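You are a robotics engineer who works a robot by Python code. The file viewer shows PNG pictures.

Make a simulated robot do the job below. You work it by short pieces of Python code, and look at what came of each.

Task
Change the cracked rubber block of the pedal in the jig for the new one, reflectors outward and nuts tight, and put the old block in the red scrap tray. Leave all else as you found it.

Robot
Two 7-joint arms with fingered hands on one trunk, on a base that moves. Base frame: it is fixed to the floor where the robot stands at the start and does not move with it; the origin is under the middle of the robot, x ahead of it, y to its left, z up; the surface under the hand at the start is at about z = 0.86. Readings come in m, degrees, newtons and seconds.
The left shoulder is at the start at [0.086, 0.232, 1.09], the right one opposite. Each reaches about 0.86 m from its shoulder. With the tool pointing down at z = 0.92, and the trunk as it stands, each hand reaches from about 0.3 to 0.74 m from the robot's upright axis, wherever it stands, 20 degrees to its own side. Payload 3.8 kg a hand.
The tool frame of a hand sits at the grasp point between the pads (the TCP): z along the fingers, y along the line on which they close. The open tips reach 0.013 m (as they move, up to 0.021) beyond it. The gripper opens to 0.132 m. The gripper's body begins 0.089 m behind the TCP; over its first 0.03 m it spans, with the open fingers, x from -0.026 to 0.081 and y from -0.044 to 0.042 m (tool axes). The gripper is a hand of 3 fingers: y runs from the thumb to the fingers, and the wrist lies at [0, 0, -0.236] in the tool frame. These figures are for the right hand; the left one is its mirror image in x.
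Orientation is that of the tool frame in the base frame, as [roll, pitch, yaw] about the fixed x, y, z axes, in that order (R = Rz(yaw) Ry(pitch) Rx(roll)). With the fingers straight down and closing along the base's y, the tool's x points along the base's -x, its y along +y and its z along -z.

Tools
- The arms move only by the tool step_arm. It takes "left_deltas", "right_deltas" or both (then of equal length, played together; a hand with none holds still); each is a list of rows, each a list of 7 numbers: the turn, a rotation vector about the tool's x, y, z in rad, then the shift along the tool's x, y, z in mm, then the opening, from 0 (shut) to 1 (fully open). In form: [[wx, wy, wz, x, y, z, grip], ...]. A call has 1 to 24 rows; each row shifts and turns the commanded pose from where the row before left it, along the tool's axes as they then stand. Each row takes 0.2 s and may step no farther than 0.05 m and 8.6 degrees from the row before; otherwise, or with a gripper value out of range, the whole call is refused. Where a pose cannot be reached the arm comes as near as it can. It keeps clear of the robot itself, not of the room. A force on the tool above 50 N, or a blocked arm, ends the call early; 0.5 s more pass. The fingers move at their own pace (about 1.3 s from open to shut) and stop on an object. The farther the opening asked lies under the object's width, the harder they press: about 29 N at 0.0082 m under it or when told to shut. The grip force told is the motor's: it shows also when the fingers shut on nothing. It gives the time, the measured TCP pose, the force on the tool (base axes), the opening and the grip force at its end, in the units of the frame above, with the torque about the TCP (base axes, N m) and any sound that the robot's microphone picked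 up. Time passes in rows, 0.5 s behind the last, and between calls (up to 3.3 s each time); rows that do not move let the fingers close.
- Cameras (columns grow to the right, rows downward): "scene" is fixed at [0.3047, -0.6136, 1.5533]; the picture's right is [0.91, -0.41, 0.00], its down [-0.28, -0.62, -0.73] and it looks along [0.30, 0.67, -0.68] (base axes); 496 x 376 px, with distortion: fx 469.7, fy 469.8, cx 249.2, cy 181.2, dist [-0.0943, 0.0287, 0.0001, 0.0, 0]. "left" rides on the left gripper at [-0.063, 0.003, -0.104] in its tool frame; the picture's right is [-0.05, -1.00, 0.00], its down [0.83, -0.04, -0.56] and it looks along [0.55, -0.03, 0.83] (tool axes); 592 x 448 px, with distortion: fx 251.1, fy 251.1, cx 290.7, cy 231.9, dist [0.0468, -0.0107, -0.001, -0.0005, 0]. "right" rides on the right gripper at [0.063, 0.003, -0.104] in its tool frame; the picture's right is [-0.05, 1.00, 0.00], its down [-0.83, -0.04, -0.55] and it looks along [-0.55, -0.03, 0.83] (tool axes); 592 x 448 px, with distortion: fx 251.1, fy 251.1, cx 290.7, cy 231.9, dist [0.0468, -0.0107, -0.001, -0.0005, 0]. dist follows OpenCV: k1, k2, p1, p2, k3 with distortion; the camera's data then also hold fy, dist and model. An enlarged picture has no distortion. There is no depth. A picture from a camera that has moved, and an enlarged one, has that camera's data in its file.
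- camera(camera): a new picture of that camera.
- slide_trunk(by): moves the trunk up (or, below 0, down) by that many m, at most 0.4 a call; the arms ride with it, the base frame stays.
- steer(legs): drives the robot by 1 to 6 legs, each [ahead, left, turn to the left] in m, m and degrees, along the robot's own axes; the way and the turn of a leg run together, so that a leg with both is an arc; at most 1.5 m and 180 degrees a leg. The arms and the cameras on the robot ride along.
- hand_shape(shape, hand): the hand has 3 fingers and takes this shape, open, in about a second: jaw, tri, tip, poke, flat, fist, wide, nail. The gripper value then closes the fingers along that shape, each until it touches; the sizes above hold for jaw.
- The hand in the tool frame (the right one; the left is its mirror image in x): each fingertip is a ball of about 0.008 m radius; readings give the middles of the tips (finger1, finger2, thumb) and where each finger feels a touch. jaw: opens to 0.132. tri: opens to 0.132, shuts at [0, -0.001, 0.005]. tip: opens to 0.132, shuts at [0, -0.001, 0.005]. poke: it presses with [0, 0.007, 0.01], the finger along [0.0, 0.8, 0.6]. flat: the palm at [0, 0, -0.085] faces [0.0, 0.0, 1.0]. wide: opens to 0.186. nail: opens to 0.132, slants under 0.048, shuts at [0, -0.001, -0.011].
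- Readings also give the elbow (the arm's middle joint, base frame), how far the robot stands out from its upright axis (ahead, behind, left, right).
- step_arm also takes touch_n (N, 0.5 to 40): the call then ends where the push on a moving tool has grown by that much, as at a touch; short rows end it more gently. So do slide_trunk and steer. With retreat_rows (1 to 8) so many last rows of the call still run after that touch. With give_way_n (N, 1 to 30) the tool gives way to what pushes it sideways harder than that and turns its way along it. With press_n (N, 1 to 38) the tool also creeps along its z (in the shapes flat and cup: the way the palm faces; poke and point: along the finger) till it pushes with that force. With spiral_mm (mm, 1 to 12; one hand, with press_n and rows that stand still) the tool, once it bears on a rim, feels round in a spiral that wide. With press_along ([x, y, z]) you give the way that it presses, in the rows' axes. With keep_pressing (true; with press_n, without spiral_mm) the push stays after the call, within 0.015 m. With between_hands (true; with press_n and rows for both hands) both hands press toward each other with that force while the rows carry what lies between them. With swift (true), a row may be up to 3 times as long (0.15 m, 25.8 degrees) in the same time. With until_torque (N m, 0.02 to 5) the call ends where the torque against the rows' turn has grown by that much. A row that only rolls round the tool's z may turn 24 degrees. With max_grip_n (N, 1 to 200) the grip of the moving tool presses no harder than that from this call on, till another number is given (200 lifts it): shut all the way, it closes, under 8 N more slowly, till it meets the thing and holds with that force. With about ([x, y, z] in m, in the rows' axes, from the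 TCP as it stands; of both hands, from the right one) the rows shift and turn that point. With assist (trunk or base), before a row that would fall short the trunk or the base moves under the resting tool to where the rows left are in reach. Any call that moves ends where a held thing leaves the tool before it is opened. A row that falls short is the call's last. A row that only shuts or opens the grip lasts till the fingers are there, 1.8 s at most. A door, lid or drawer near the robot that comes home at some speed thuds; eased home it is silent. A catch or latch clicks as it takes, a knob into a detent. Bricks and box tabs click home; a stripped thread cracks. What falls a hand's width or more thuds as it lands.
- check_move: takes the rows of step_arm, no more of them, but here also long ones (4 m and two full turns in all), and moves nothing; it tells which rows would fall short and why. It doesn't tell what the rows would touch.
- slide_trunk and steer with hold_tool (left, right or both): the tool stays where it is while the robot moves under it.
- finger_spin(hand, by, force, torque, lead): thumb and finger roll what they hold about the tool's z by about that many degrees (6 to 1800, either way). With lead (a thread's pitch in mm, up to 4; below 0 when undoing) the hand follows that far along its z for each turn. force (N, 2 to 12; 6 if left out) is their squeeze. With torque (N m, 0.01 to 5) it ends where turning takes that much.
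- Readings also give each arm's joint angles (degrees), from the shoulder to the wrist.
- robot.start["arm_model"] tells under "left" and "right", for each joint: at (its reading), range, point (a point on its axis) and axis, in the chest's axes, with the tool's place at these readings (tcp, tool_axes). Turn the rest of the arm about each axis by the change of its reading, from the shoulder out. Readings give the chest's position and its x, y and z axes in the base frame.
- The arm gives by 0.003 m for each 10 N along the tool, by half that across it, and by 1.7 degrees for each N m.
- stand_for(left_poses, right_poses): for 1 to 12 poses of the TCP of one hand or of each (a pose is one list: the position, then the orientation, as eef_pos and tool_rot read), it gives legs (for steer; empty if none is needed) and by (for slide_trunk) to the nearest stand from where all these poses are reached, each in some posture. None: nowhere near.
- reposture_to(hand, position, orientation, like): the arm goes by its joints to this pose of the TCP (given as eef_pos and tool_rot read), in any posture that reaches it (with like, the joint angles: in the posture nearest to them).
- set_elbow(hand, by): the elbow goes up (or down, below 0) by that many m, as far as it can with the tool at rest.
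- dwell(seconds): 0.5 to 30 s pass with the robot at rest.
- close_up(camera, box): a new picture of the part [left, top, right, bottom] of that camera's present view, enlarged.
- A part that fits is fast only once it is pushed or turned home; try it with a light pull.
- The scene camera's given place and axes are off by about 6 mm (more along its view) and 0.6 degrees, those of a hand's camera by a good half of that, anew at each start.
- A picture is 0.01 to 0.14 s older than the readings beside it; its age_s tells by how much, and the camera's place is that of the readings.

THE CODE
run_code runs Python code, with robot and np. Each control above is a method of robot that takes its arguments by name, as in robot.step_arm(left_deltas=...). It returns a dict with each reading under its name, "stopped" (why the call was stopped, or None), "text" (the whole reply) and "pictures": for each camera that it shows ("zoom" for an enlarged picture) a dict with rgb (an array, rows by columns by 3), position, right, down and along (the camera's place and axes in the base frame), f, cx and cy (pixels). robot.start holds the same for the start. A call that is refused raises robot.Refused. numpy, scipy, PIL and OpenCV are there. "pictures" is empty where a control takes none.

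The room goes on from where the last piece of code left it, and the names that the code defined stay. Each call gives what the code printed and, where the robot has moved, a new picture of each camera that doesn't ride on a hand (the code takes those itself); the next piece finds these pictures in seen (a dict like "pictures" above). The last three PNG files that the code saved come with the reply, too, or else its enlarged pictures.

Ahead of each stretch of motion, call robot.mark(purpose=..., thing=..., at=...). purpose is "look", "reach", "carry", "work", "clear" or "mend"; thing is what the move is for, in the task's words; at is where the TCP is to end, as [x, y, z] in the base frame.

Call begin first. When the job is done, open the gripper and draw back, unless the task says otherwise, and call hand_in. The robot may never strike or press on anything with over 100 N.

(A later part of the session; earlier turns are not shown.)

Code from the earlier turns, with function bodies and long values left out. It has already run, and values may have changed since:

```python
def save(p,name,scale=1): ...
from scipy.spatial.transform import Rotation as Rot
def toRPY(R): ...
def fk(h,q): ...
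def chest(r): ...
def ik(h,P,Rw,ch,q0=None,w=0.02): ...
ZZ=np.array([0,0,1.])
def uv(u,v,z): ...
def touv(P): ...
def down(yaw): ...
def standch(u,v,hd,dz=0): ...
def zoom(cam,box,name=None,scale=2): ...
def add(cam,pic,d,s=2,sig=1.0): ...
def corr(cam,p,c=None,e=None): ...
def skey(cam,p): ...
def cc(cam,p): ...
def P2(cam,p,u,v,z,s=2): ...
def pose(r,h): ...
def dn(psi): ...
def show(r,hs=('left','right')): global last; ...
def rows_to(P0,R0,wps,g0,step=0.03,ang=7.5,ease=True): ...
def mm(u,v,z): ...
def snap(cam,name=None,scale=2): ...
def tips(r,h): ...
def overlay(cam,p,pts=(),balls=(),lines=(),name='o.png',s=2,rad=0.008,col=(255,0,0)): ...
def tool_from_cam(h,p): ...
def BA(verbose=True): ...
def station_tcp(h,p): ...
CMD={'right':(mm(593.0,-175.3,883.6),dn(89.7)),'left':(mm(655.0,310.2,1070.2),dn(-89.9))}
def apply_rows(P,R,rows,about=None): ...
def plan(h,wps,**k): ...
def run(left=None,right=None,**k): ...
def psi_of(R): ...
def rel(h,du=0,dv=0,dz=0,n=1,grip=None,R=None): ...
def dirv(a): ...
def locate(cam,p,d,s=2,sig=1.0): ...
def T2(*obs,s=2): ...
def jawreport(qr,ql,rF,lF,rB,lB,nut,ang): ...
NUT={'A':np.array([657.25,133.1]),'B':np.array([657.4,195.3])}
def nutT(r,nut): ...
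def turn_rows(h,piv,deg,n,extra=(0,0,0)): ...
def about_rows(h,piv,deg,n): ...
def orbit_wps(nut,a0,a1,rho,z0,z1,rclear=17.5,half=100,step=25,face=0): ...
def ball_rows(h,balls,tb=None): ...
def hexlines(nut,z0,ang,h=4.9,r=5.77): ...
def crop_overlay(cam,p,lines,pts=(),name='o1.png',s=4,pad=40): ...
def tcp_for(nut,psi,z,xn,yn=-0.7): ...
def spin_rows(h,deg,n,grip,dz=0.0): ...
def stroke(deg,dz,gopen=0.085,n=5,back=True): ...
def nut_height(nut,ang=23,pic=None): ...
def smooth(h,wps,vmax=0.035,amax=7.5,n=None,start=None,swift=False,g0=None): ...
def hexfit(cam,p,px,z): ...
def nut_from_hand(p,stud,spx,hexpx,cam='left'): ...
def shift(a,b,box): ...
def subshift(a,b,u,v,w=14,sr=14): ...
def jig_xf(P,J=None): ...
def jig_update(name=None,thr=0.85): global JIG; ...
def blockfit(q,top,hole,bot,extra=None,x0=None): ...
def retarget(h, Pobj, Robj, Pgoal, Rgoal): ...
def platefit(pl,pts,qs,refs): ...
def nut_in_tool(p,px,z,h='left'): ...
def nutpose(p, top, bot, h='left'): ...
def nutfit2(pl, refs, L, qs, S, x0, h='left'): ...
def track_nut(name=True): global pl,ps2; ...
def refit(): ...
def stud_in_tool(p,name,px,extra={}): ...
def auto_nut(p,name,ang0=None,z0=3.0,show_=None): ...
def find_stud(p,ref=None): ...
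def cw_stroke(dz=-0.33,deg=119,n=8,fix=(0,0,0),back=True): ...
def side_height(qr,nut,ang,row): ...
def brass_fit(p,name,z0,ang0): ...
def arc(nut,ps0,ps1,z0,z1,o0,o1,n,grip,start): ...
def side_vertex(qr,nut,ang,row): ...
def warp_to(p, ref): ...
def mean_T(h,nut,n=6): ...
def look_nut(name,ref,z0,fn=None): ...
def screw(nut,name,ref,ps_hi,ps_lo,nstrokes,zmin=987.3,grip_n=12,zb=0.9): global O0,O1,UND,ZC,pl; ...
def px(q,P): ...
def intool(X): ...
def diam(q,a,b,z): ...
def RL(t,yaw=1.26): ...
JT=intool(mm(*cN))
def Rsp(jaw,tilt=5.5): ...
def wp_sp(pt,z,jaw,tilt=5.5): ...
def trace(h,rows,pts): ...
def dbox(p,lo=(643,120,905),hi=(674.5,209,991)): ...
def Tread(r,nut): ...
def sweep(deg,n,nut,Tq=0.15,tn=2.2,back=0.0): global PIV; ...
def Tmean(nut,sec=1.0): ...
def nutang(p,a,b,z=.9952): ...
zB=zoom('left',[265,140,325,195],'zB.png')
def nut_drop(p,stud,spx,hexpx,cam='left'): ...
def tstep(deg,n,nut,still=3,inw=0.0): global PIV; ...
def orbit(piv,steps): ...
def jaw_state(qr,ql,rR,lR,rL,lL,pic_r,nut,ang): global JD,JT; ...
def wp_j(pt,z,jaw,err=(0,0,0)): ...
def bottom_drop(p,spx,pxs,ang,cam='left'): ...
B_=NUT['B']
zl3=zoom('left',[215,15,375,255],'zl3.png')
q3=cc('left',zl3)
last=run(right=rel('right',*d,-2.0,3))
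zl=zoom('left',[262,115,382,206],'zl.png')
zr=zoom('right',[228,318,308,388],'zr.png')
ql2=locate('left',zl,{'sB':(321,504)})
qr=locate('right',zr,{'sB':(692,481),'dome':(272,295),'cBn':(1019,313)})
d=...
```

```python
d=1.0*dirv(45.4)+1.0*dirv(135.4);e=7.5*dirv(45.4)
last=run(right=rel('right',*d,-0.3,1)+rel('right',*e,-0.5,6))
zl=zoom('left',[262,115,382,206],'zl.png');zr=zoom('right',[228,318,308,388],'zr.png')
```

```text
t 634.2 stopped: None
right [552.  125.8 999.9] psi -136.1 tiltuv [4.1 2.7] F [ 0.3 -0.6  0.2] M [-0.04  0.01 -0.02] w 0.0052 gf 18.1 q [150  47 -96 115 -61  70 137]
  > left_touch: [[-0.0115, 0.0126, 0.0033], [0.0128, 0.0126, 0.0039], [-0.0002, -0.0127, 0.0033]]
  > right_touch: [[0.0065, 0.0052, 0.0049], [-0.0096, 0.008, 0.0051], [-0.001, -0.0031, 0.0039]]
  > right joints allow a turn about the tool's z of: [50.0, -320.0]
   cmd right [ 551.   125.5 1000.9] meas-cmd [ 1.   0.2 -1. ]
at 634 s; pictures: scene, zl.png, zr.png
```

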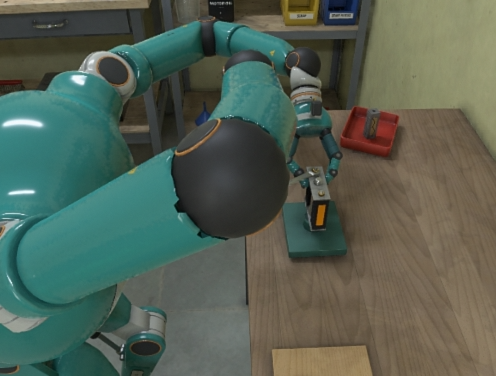

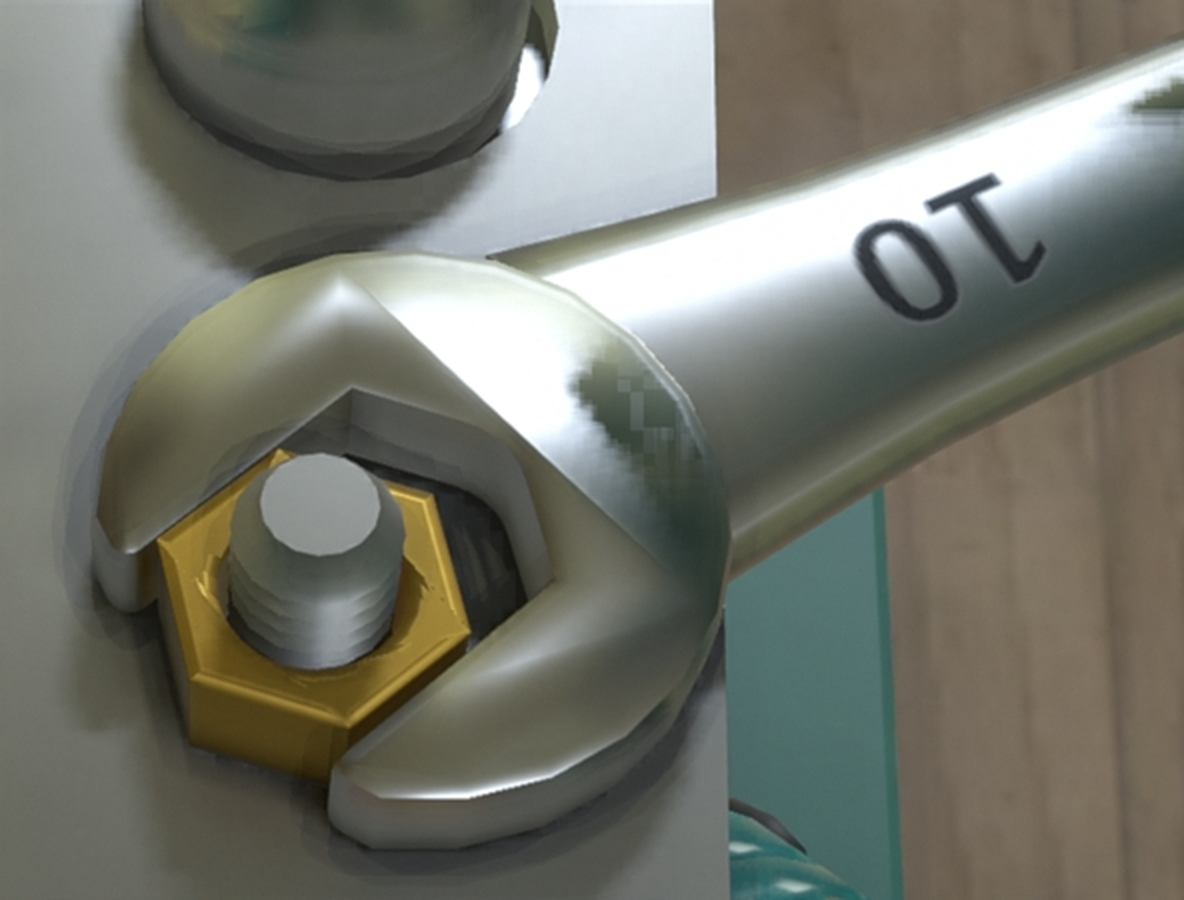

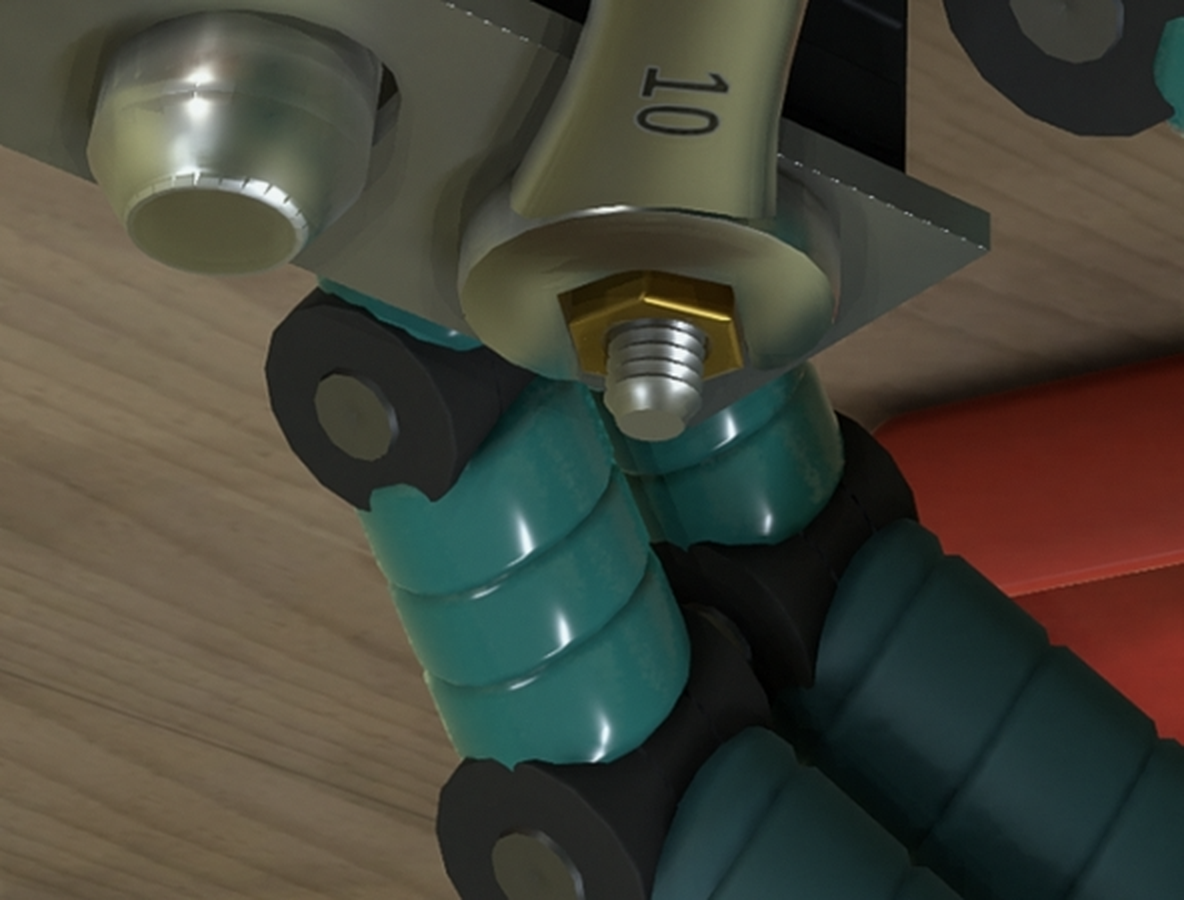

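```python
ql2=locate('left',zl,{'sB':(319,504)})
qr=locate('right',zr,{'sB':(653,424),'dome':(215,232),'cBn':(990,250)})
c,Pr,Rr=jaw_state(qr,ql2,(558,296),(352,389),(733,286),(554,580),zr,NUT['B'],45.4)
togo=(B_-c[:2])@dirv(45.4)
pN=Rr.T@(mm(*(B_-togo*dirv(45.4)),994)-Pr);print((pN*1000).round(1))
last=run(right=rel('right',*(togo-0.6)*dirv(45.4),-0.5,3)+rel('right',n=3))
print('baseline',Tread(last,NUT['B']))
PIV=touv(CMD['right'][0]+CMD['right'][1]@pN)[:2]*1000;print(PIV)
print(robot.check_move(right_deltas=turn_rows('right',PIV,-48,12))['text'])
LOG=[]
for i,(d_,n_) in enumerate([(-7,6),(-12,9),(-12,9)]):
    last,T=tstep(d_,n_,NUT['B'],still=6)
    if T>0.3 or last['stopped']: break
save(LOG[-1][-1],'zl.png',2);zr=zoom('right',[228,318,308,388],'zr.png')
```

```text
locate left 0.24 [-1.83  0.07  0.47]
  locate right 1.77 [-0.13  0.68  0.02]
roots [657.23 187.02 995.26] [0.02, 0.02] [649.63 194.38 995.02] [0.02, 0.02] jaw dir 44.4 JT [-122.5  -24.6   15.5] JD 180.5
to go along 3.61 left -0.03 top z 995.14 true-cmd [-1.5 -0.3 -1.1]
[-122.4  -24.6   16.6]
t 635.5 stopped: None
right [553.5 127.4 997.9] psi -136.1 tiltuv [4.1 2.7] F [-0.3 -0.6 -0.2] M [-0.03  0.03  0.  ] w 0.0051 gf 17.9 q [149  47 -96 115 -61  70 137]
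  > left_mean force: [-0.44, 0.37, 4.74]
  > left_touch: [[-0.0103, 0.0123, 0.0037], [0.0123, 0.0132, 0.004], [0.0001, -0.012, 0.0031]]
  > right_mean force: [-0.42, -0.16, -0.49]
  > right_touch: [[0.0076, 0.0056, 0.005], [-0.0101, 0.0082, 0.0049], [-0.0015, -0.0043, 0.0035]]
  > right joints allow a turn about the tool's z of: [50.0, -320.0]
   cmd right [ 553.1  127.7 1000.4] meas-cmd [ 0.4 -0.3 -2.5]
baseline (0.010255348546443638, 0.0, 0.441861764222478)
[658.2532 196.6673]
every row is in reach
right fingertips at the last pose, as now bent (base frame): [[0.578, 0.014, 0.992], [0.601, 0.007, 0.994], [0.581, -0.006, 0.996]]
psi cmd -142.4 meas -142.9  FxL 0.218 Mz 0.010 radial -0.3  leftF [-0.6  0.5  5.2] [-0.04, -0.01, 0.0] q1,q7 150.9 145.3 None []
psi cmd -154.4 meas -155.1  FxL 0.298 Mz -0.030 radial -2.0  leftF [-0.4  0.6  5.1] [0.0, 0.01, 0.0] q1,q7 153.6 158.7 None []
psi cmd -166.4 meas -166.8  FxL 0.260 Mz 0.010 radial 0.1  leftF [-0.1  0.7  5. ] [-0.01, -0.03, 0.01] q1,q7 155.9 170.1 None []
at 644 s; pictures: scene, zl.png, zr.png
```

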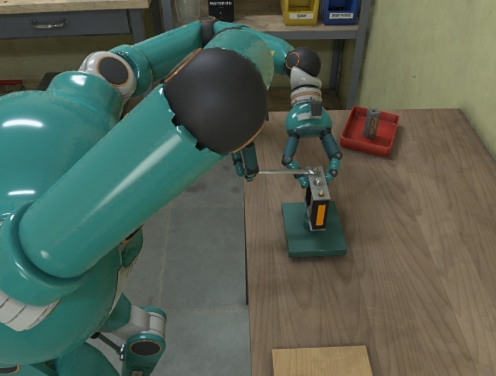

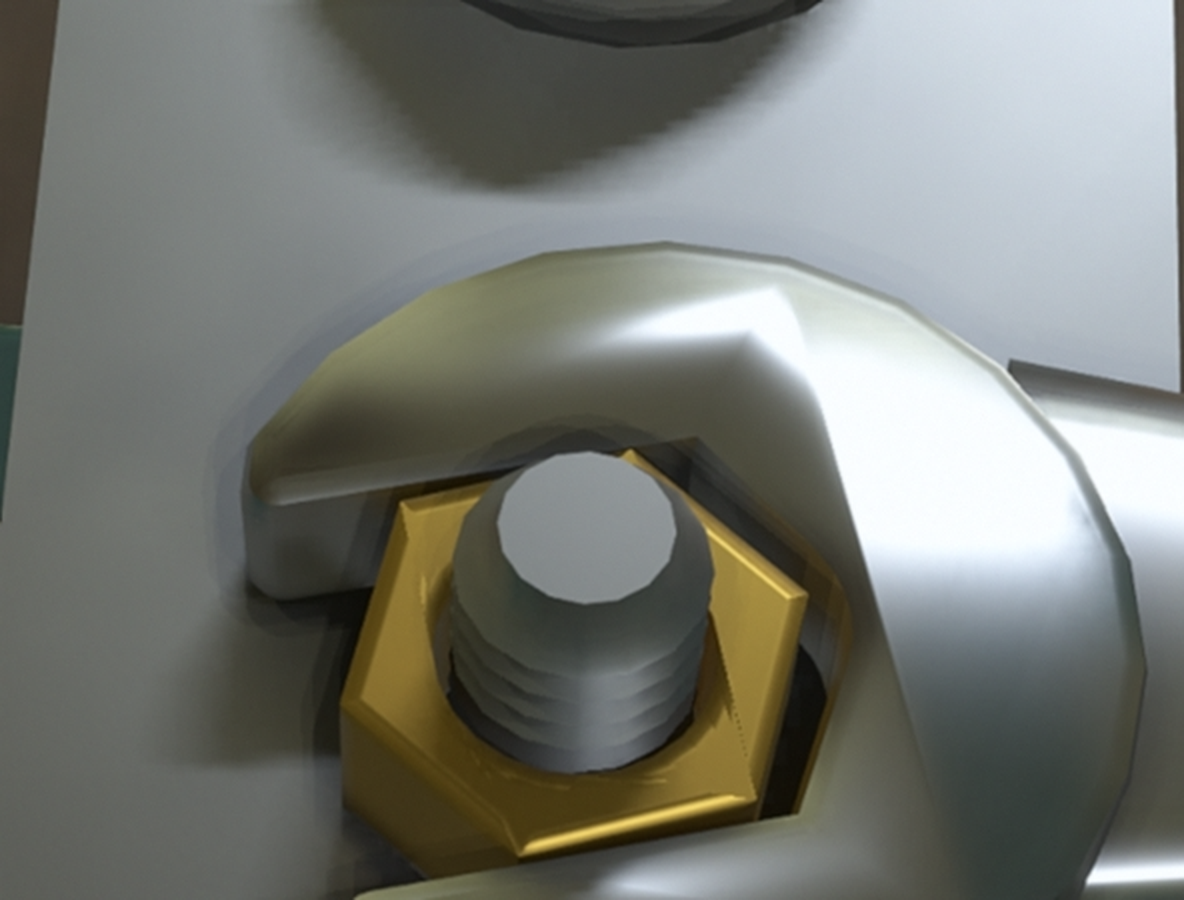

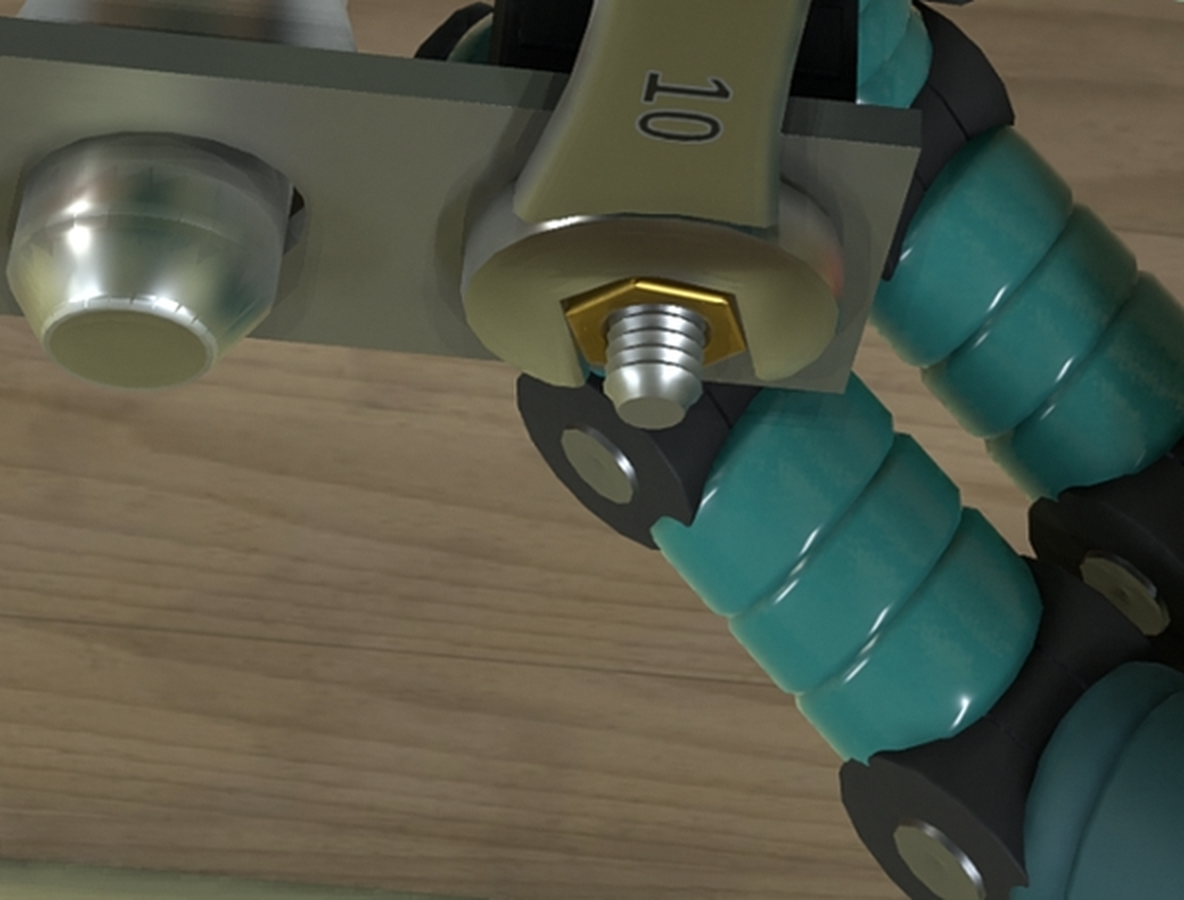

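```python
for i,(d_,n_,w_) in enumerate([(-8,7,0.3),(-6,6,0)]):
    last,T=tstep(d_,n_,NUT['B'],still=8,inw=w_)
    if T>0.36 or last['stopped']: break
zl=zoom('left',[255,140,335,202],'zl.png');zr=zoom('right',[200,250,340,388],'zr.png')
```

```text
psi cmd -174.4 meas -174.8  FxL 0.322 Mz -0.020 radial 1.5  leftF [-0.1  0.6  4.6] [-0.04, -0.03, 0.04] q1,q7 163.1 172.2 None []
psi cmd 179.6 meas 179.1  FxL 0.317 Mz -0.030 radial 0.2  leftF [-0.   0.6  4.6] [-0.03, 0.0, -0.01] q1,q7 168.1 172.2 None []
at 650 s; pictures: scene, zl.png, zr.png
```

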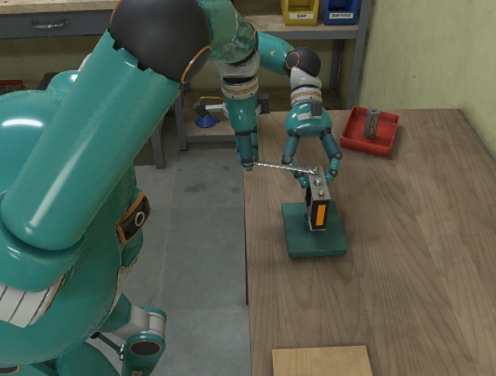

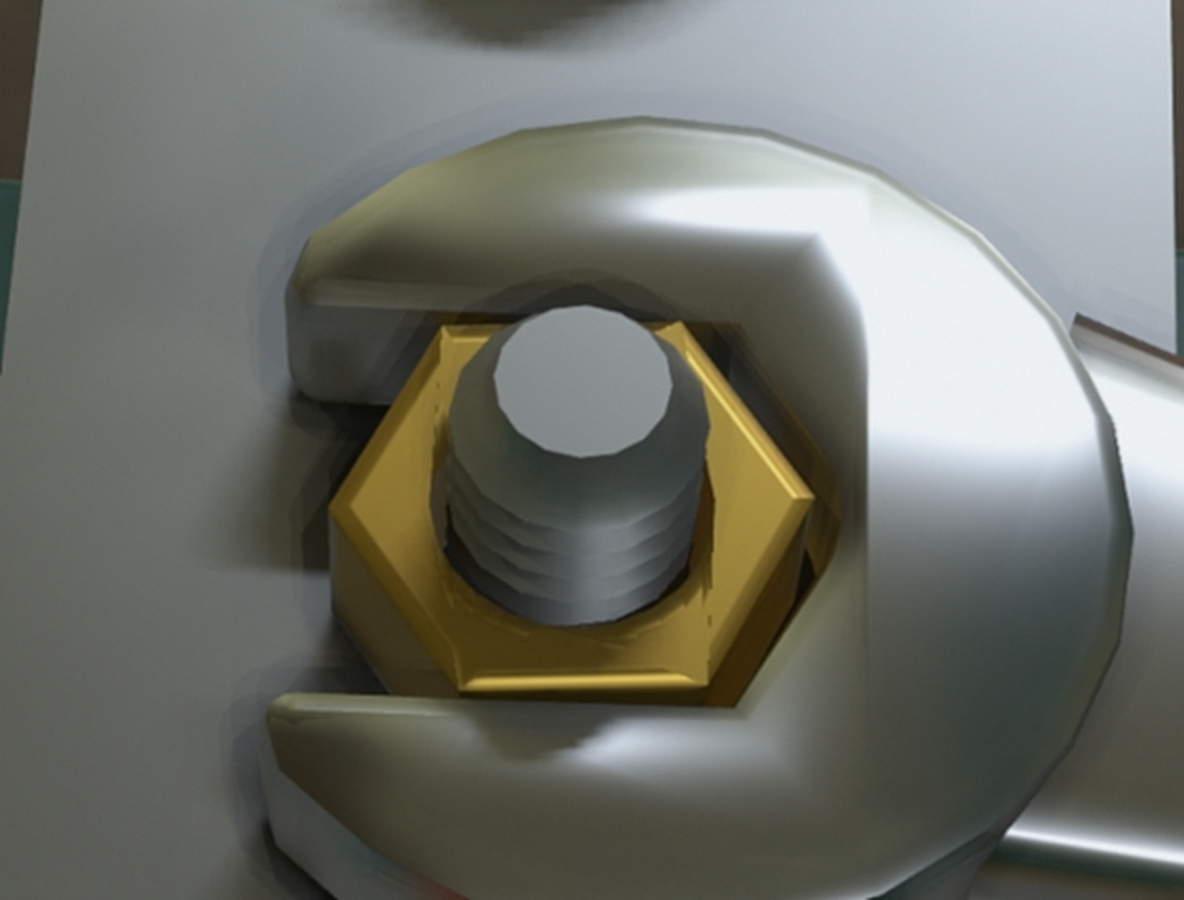

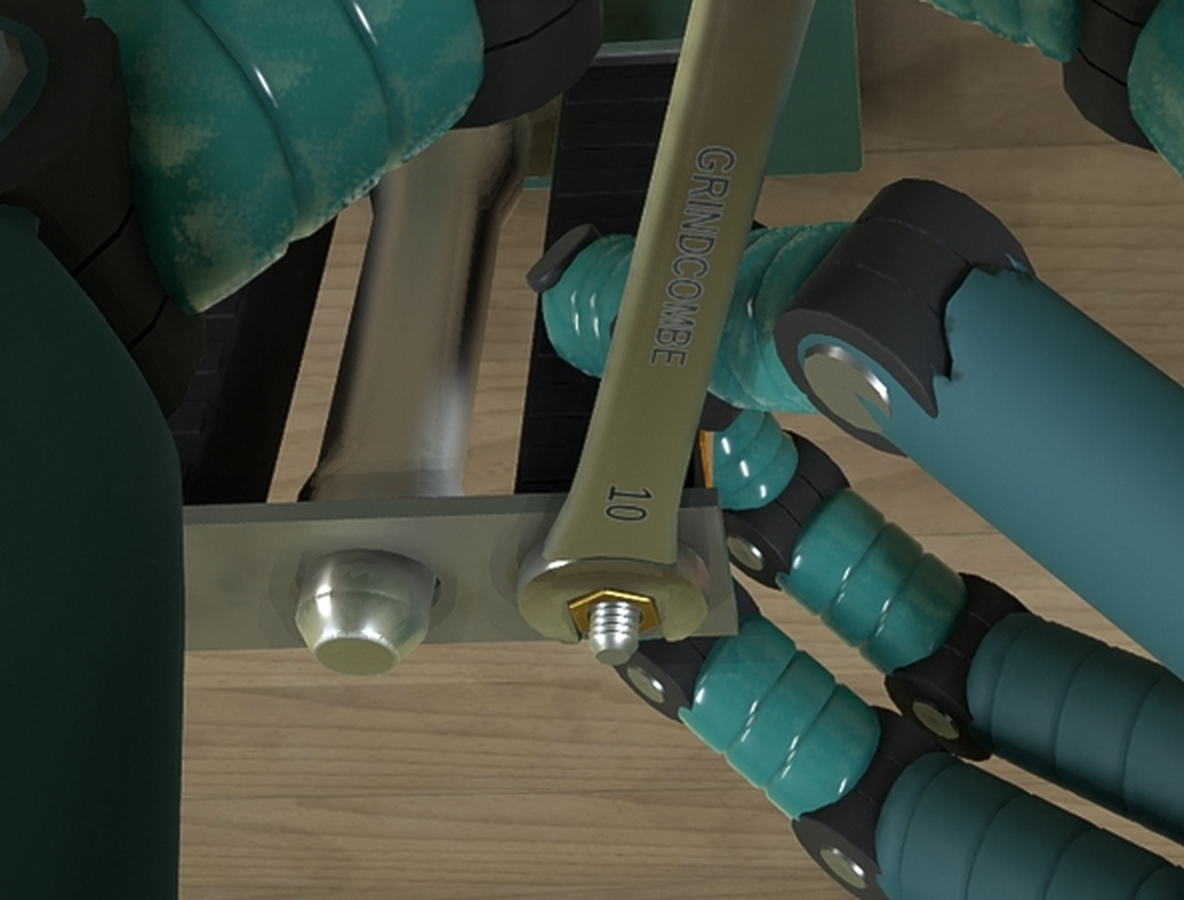

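```python
def bore_gap(p,col,r0,r1,r2):
    im=p['rgb'].astype(float);c=int(col/2)
    g=im[:,c-8:c+9].mean(1);lum=g.mean(1);br=(g[:,0]-g[:,2])/(g[:,0]+g[:,2]+5)
    a,b=int(r0/2),int(r1/2);d=np.abs(np.gradient(lum));i=a+np.argmax(d[a:b]);w=d[i-2:i+3];e1=(np.arange(i-2,i+3)*w).sum()/w.sum()
    a,b=int(r1/2)+30,int(r2/2);d=np.gradient(br);i=a+np.argmax(d[a:b]);w=np.clip(d[i-2:i+3],0,None);e2=(np.arange(i-2,i+3)*w).sum()/w.sum()
    return round(2*e1,1),round(2*e2,1),round(2*(e2-e1),1)
for ps,t,m,fr,p in LOG: print(round(ps,1),round(t+m,2),bore_gap(p,580,570,630,820))
r,t=Tmean(NUT['B'],2.0)
nut_drop(zl,'B',(583,380),[(442,324),(683,321),(815,497),(709,690),(459,695),(329,510)])
```

```text
-142.4 0.23 (np.float64(602.2), np.float64(774.0), np.float64(171.9))
-154.4 0.27 (np.float64(602.6), np.float64(774.6), np.float64(172.0))
-166.4 0.27 (np.float64(601.5), np.float64(772.7), np.float64(171.2))
-174.4 0.3 (np.float64(600.9), np.float64(772.5), np.float64(171.6))
179.6 0.29 (np.float64(600.5), np.float64(772.3), np.float64(171.8))
   mean: FxL 0.282 Mz 0.000 radial 0.3 left [-0.21  0.89  4.6 ] [-0.04, -0.04, 0.01]
B stud at [659.91 196.38] corners below stud tip 5.01 angle 6.1 r 5.82 res 2.5
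at 652 s; pictures: scene
```

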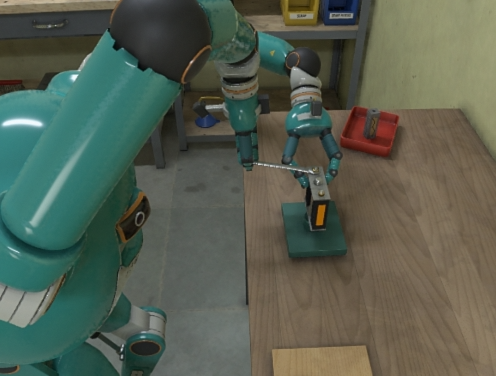

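```python
robot.mark(purpose='clear',thing='nut B',at=[float(x) for x in mm(521,213,1002)])
st=[(2,0,0),(4.2,0,0),(4.2,1.5,0),(4.2,4,0),(4.2,7,0.3),(4.2,11,0.8),(4.2,15,2.0)]
rows=orbit(PIV,st);print(robot.check_move(right_deltas=rows)['text'])
last=run(right=rows)
r,t=Tmean(NUT['B'],1.0)
zB2=zoom('left',[265,140,325,195],'zB2.png');zl=zoom('left',[262,115,382,206],'zl.png');zr=zoom('right',[228,318,308,388],'zr.png')
print(bore_gap(zB,580,500,560,760),bore_gap(zB2,580,500,580,790))
```

```text
every row is in reach
right fingertips at the last pose, as now bent (base frame): [[0.554, 0.005, 0.995], [0.578, 0.001, 0.996], [0.559, -0.015, 0.997]]
t 653.9 stopped: None
right [ 519.5  212.6 1001.9] psi -177.1 tiltuv [ 4.7 -0.3] F [ 1.1  0.2 -0.3] M [0. 0. 0.] w 0.0045 gf 18.1 q [ 169   26 -111  104  -40   58  171]
  > left_touch: [[-0.0116, 0.0122, 0.0046], [0.0113, 0.0136, 0.0048], [-0.0002, -0.0119, 0.0034]]
  > right_touch: [[0.0068, 0.0053, 0.005], [-0.009, 0.0092, 0.0056], [-0.0017, -0.004, 0.0034]]
  > right joints allow a turn about the tool's z of: [0.0, -360.0]
   cmd right [ 519.   211.9 1002.4] meas-cmd [ 0.5  0.8 -0.5]
   mean: FxL 0.009 Mz -0.020 radial -0.1 left [-0.06  0.46  4.56] [0.0, -0.01, -0.02]
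(np.float64(529.6), np.float64(719.8), np.float64(190.2)) (np.float64(510.4), np.float64(702.6), np.float64(192.2))
at 655 s; pictures: scene, zB2.png, zl.png, zr.png
```

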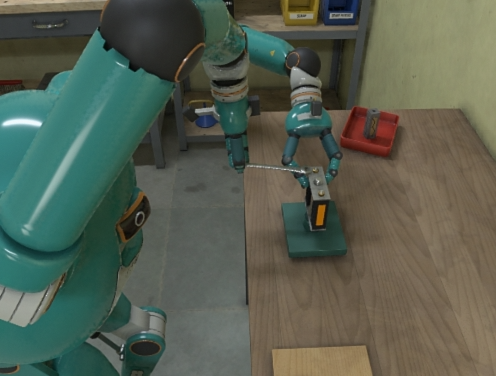

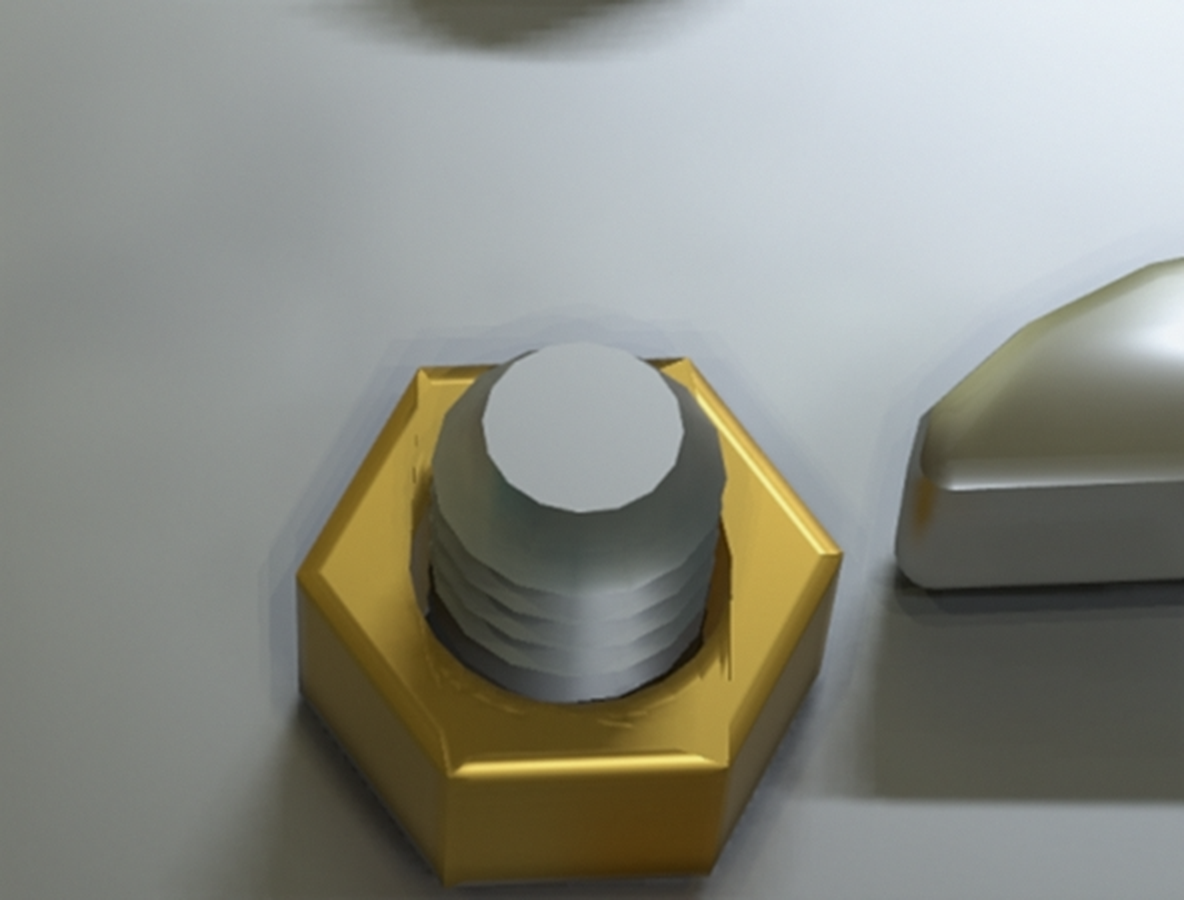

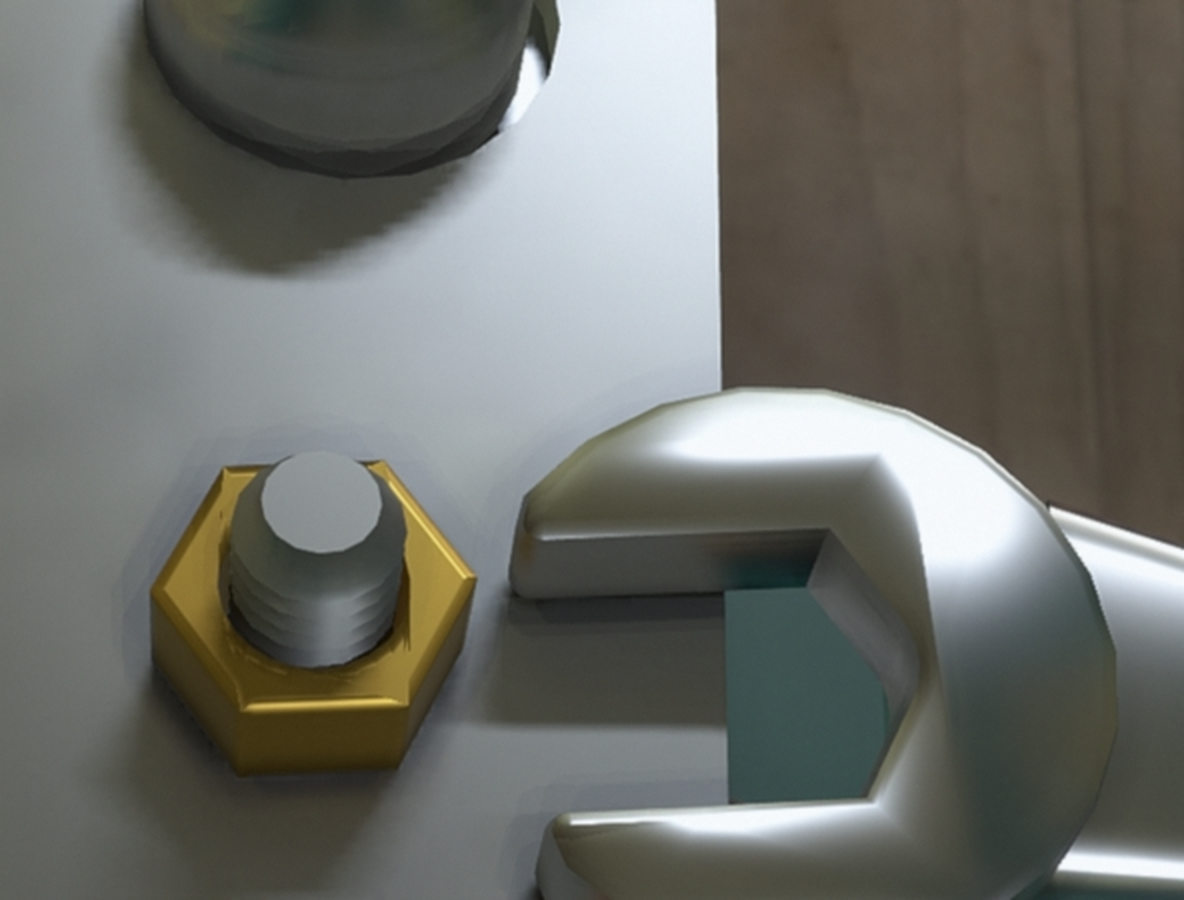

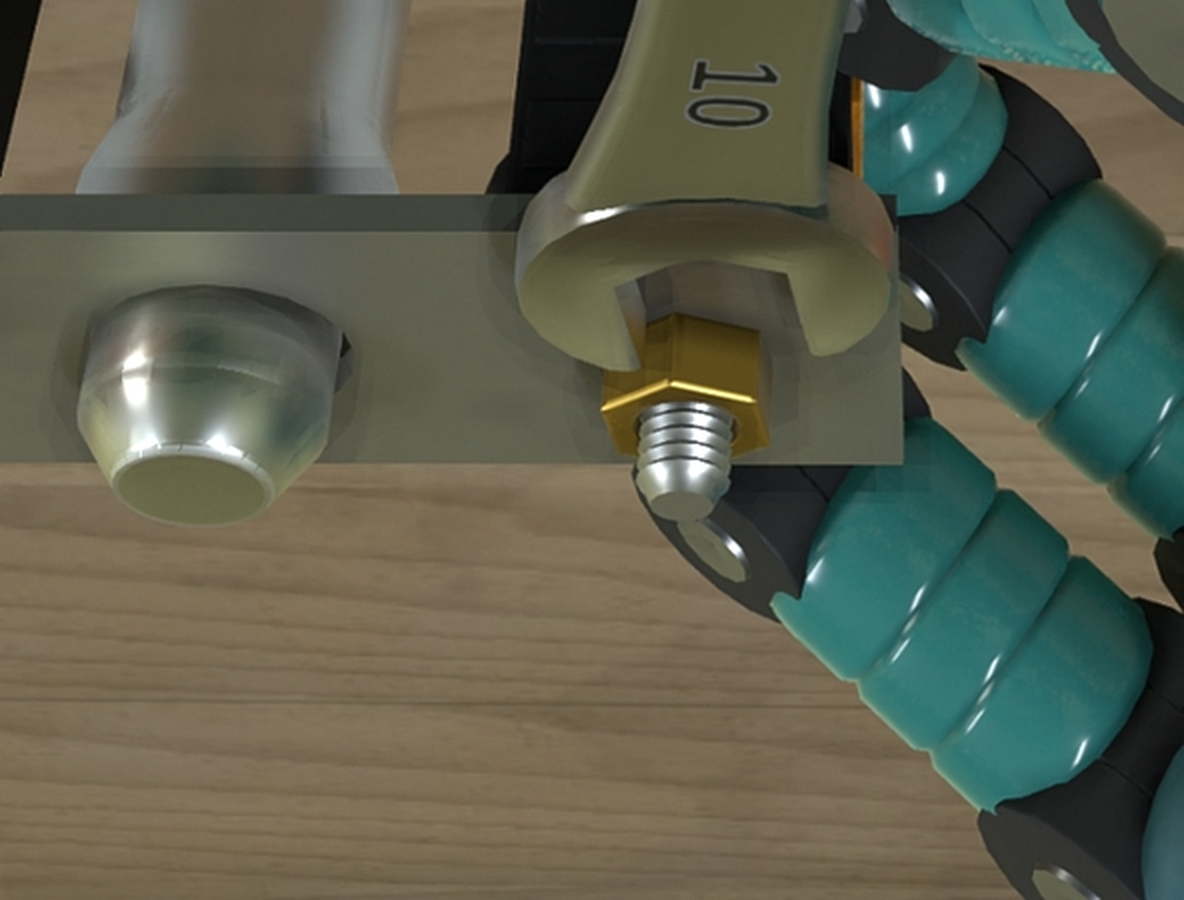

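```python
ql2=locate('left',zl,{'sB':(321,501)})
qr=locate('right',zr,{'sB':(683,505),'dome':(192,488),'cBn':(898,232),'cBp':(903,464)})
c,Pr,Rr=jaw_state(qr,ql2,(614,286),(829,529),(787,274),(871,798),zr,NUT['B'],4)
R0=CMD['right'][1];ps0=psi_of(R0)
def Rp(psi): return Rot.from_euler('z',psi-ps0,degrees=True).as_matrix()@R0
RING=np.array([0.0,3.0,1.0])
hd=np.degrees(np.arctan2(*(touv(R0@(JT-RING))[1::-1])))-ps0;print('ring->jaw dir - psi',hd%360)
psF=(-90.2-hd)%360;print('final psi',psF)
PF=mm(598,-124.7,884.1)-Rp(psF)@RING/1000;TF=touv(PF)*1000;print(TF.round(1))
W1=[(514,185,1018,-171,0.0,Rp(-171)),(545,85,1025,-130,0.0,Rp(-130)),(620,-40,1005,-38,0.0,Rp(-38))]
rr=smooth('right',W1,vmax=0.025,amax=7.6);print(len(rr))
t=trace('right',rr,[JT,[0,0,0]]);print(np.c_[t[:,0],t[:,1]].round(0)[::2])
PL,RLc=CMD['left'];back=-RLc[:,2]
L=[[0]*6+[0.0]]*7+rel('left',0,0.7,2.4,1,grip=0.0)+[[0]*6+[0.3]]*3
n=len(rr)-len(L);P1=PL+mm(0,0.7,2.4)
c1=touv(P1+back*0.04)*1000;c2=touv(P1+back*0.125+ZZ*0.02)*1000
L+=smooth('left',[(*c1,-268.74,0.36,RLc),(*c2,-268.74,0.6,RLc)],n=n,start=(P1,RLc),g0=0.3)
print(len(L),c2.round(0),robot.check_move(left_deltas=L,right_deltas=rr)['text'])
```

```text
locate left 0.24 [-1.82  0.04  0.48]
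  locate right 2.35 [-0.21  1.08  0.34]
roots [639.95 191.75 995.37] [0.02, 0.02] [638.64 202.31 995.2 ] [0.08, 0.08] jaw dir 5.6 JT [-122.8  -21.2   16.4] JD 182.6
to go along 15.67 left -3.08 top z 995.29 true-cmd [-1.4  0.4 -0.9]
ring->jaw dir - psi 168.8658669677197
final psi 100.93413303228027
[ 595.  -125.2  885.1]
25
[[ 643.  198.  997.  518.  210. 1004.]
 [ 640.  188. 1008.  515.  194. 1015.]
 [ 641.  175. 1014.  516.  163. 1021.]
 [ 645.  169. 1017.  527.  126. 1024.]
 [ 643.  167. 1018.  541.   93. 1025.]
 [ 633.  164. 1018.  553.   67. 1025.]
 [ 618.  156. 1017.  564.   43. 1024.]
 [ 600.  143. 1015.  576.   20. 1022.]
 [ 581.  125. 1012.  587.   -1. 1019.]
 [ 562.  102. 1008.  599.  -18. 1015.]
 [ 546.   76. 1003.  610.  -32. 1010.]
 [ 538.   59. 1000.  618.  -38. 1006.]
 [ 536.   53.  998.  620.  -40. 1005.]]
Traceback (most recent call last):
  File "code244", line 19, in <module>
    print(len(L),c2.round(0),robot.check_move(left_deltas=L,right_deltas=rr)['text'])
                             ~~~~~~~~~~~~~~~~^^^^^^^^^^^^^^^^^^^^^^^^^^^^^^^
Refused: the rows must be a list of 1 to 24 entries
at 655 s; pictures: none, as the robot has not moved
```

```python
W1=[(514,185,1018,-171,0.0,Rp(-171)),(545,85,1025,-130,0.0,Rp(-130)),(622,-38,1003,-46,0.0,Rp(-46))]
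rr=smooth('right',W1,n=24);print(len(rr))
L=[[0]*6+[0.0]]*8+rel('left',0,0.7,2.4,1,grip=0.0)+[[0]*6+[0.3]]*3
L+=smooth('left',[(*c1,-268.74,0.36,RLc),(*c2,-268.74,0.6,RLc)],n=len(rr)-len(L),start=(P1,RLc),g0=0.3)
ck=robot.check_move(left_deltas=L,right_deltas=rr)['text'];print(len(L),c2.round(0),ck)
if ck.startswith('every'):
    robot.mark(purpose='carry',thing='spanner',at=[float(x) for x in PF])
    last=run(left=L,right=rr)
    r1=snap('right','r1.png');l1=snap('left','l1.png')
```

```text
24
24 [ 655.  299. 1053.] every row is in reach
left fingertips at the last pose, as now bent (base frame): [[0.734, 0.007, 1.066], [0.739, 0.019, 1.046], [0.703, 0.027, 1.056]]
right fingertips at the last pose, as now bent (base frame): [[0.555, -0.289, 0.997], [0.542, -0.268, 0.997], [0.567, -0.272, 0.999]]
t 660.1 stopped: None
left [ 655.3  298.3 1057.6] psi 91.4 tiltuv [  1.4 -46.3] F [-0.1  0.2 -0.5] M [-0.01 -0.01  0.03] w 0.0764 gf 0.2 q [  75   89  -31  104  -41   70 -143]
right [ 620.3  -41.4 1001.1] psi -46.9 tiltuv [-2.1  3.4] F [ 0.1 -0.2 -0.5] M [-0.03 -0.01  0.01] w 0.005 gf 18.6 q [132  72 -87 112 -63  86  23]
  > right_touch: [[0.0069, 0.005, 0.0052], [-0.0088, 0.0088, 0.005], [-0.0008, -0.0044, 0.0044]]
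  > left joints allow a turn about the tool's z of: [50.0, -330.0]
  > right joints allow a turn about the tool's z of: [170.0, -200.0]
   cmd left [ 654.8  299.2 1053.3] meas-cmd [ 0.4 -0.9  4.3]
   cmd right [ 622.  -38. 1003.] meas-cmd [-1.7 -3.4 -1.9]
at 660 s; pictures: scene, r1.png, l1.png
```

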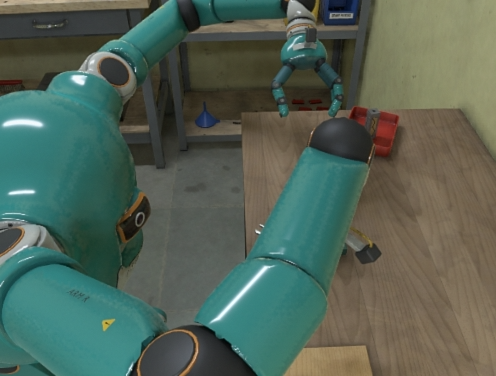

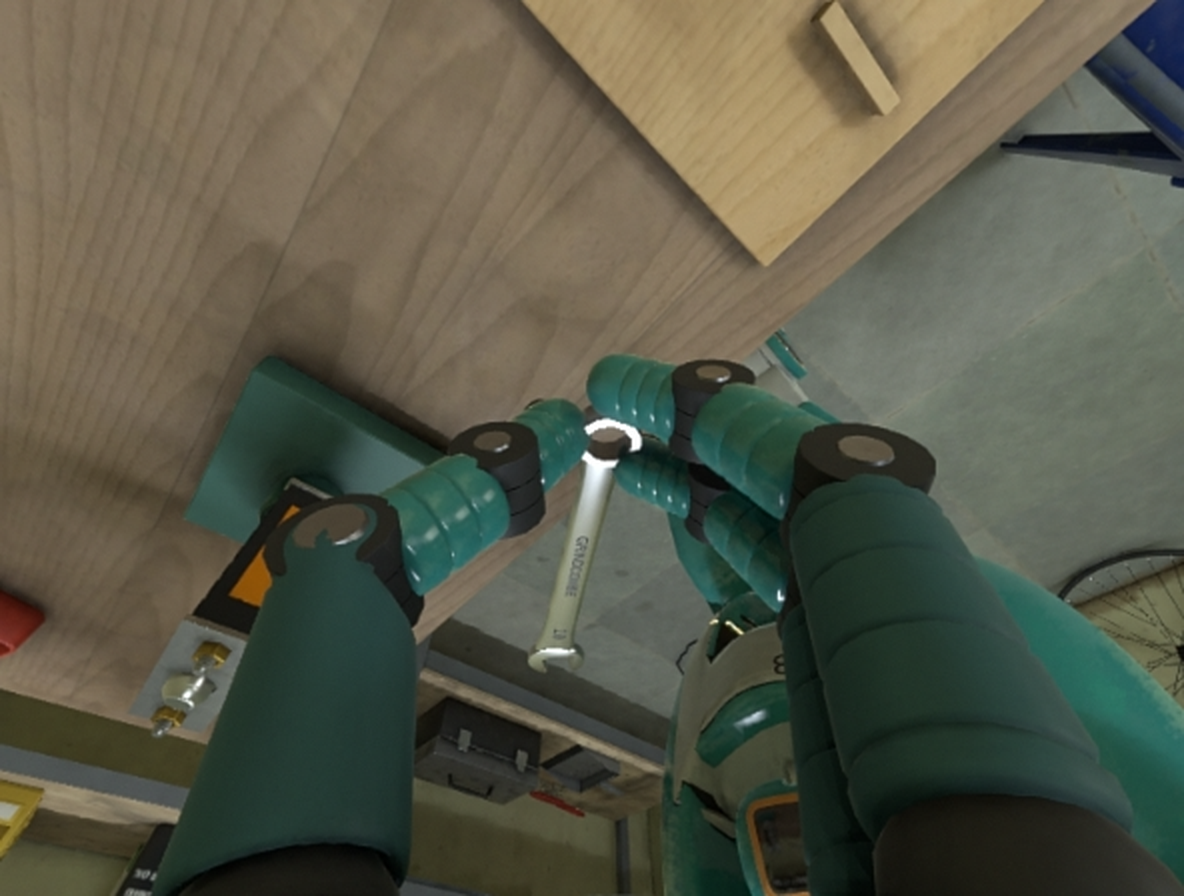

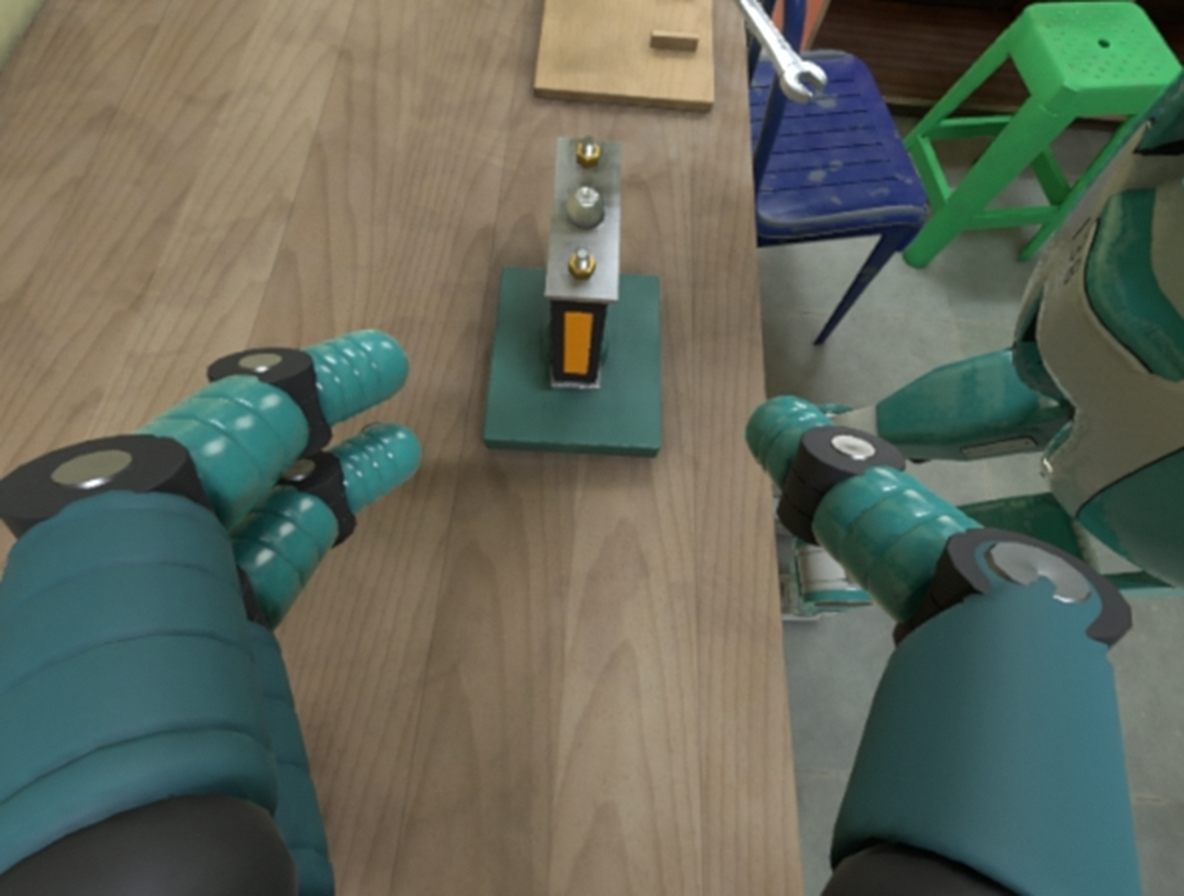

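```python
W2=[(628,-95,968,25,0.0,Rp(25)),(TF[0],TF[1]+2,915,psF,0.0,Rp(psF))]
rr=smooth('right',W2,n=24);print(len(rr))
ck=robot.check_move(right_deltas=rr)['text'];print(ck)
t=trace('right',rr,[JT+[0,0,7],[0,0,0]]);print(np.c_[t[:,0],t[:,1]].round(0)[::3])
if ck.startswith('every') and len(rr)<=24:
    last=run(right=rr)
    r1=snap('right','r1.png');zr=zoom('right',[195,150,375,370],'zr.png');zs=zoom('scene',[255,330,385,376],'zs.png')
```

```text
24
every row is in reach
right fingertips at the last pose, as now bent (base frame): [[0.508, -0.333, 0.908], [0.508, -0.358, 0.909], [0.49, -0.341, 0.909]]
[[ 550.   64.  989.  622.  -39. 1003.]
 [ 532.   35.  984.  625.  -51.  998.]
 [ 509.  -26.  974.  627.  -71.  987.]
 [ 502.  -93.  962.  628.  -88.  975.]
 [ 513. -154.  948.  627. -100.  962.]
 [ 537. -205.  933.  620. -111.  947.]
 [ 568. -238.  917.  608. -119.  931.]
 [ 593. -249.  904.  597. -123.  918.]]
t 665.2 stopped: None
right [ 592.7 -124.3  913.3] psi 100.1 tiltuv [ 0.8 -4.4] F [-0.3  0.4 -0.6] M [0.04 0.02 0.  ] w 0.0046 gf 18.5 q [ 115   82  -82  126  -81   86 -122]
  > right_touch: [[0.0069, 0.0045, 0.005], [-0.0092, 0.01, 0.0052], [-0.0011, -0.0039, 0.0038]]
  > right joints allow a turn about the tool's z of: [290.0, -50.0]
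   cmd right [ 595.  -123.2  915. ] meas-cmd [-2.4 -1.1 -1.7]
at 665 s; pictures: scene, r1.png, zr.png, zs.png
```

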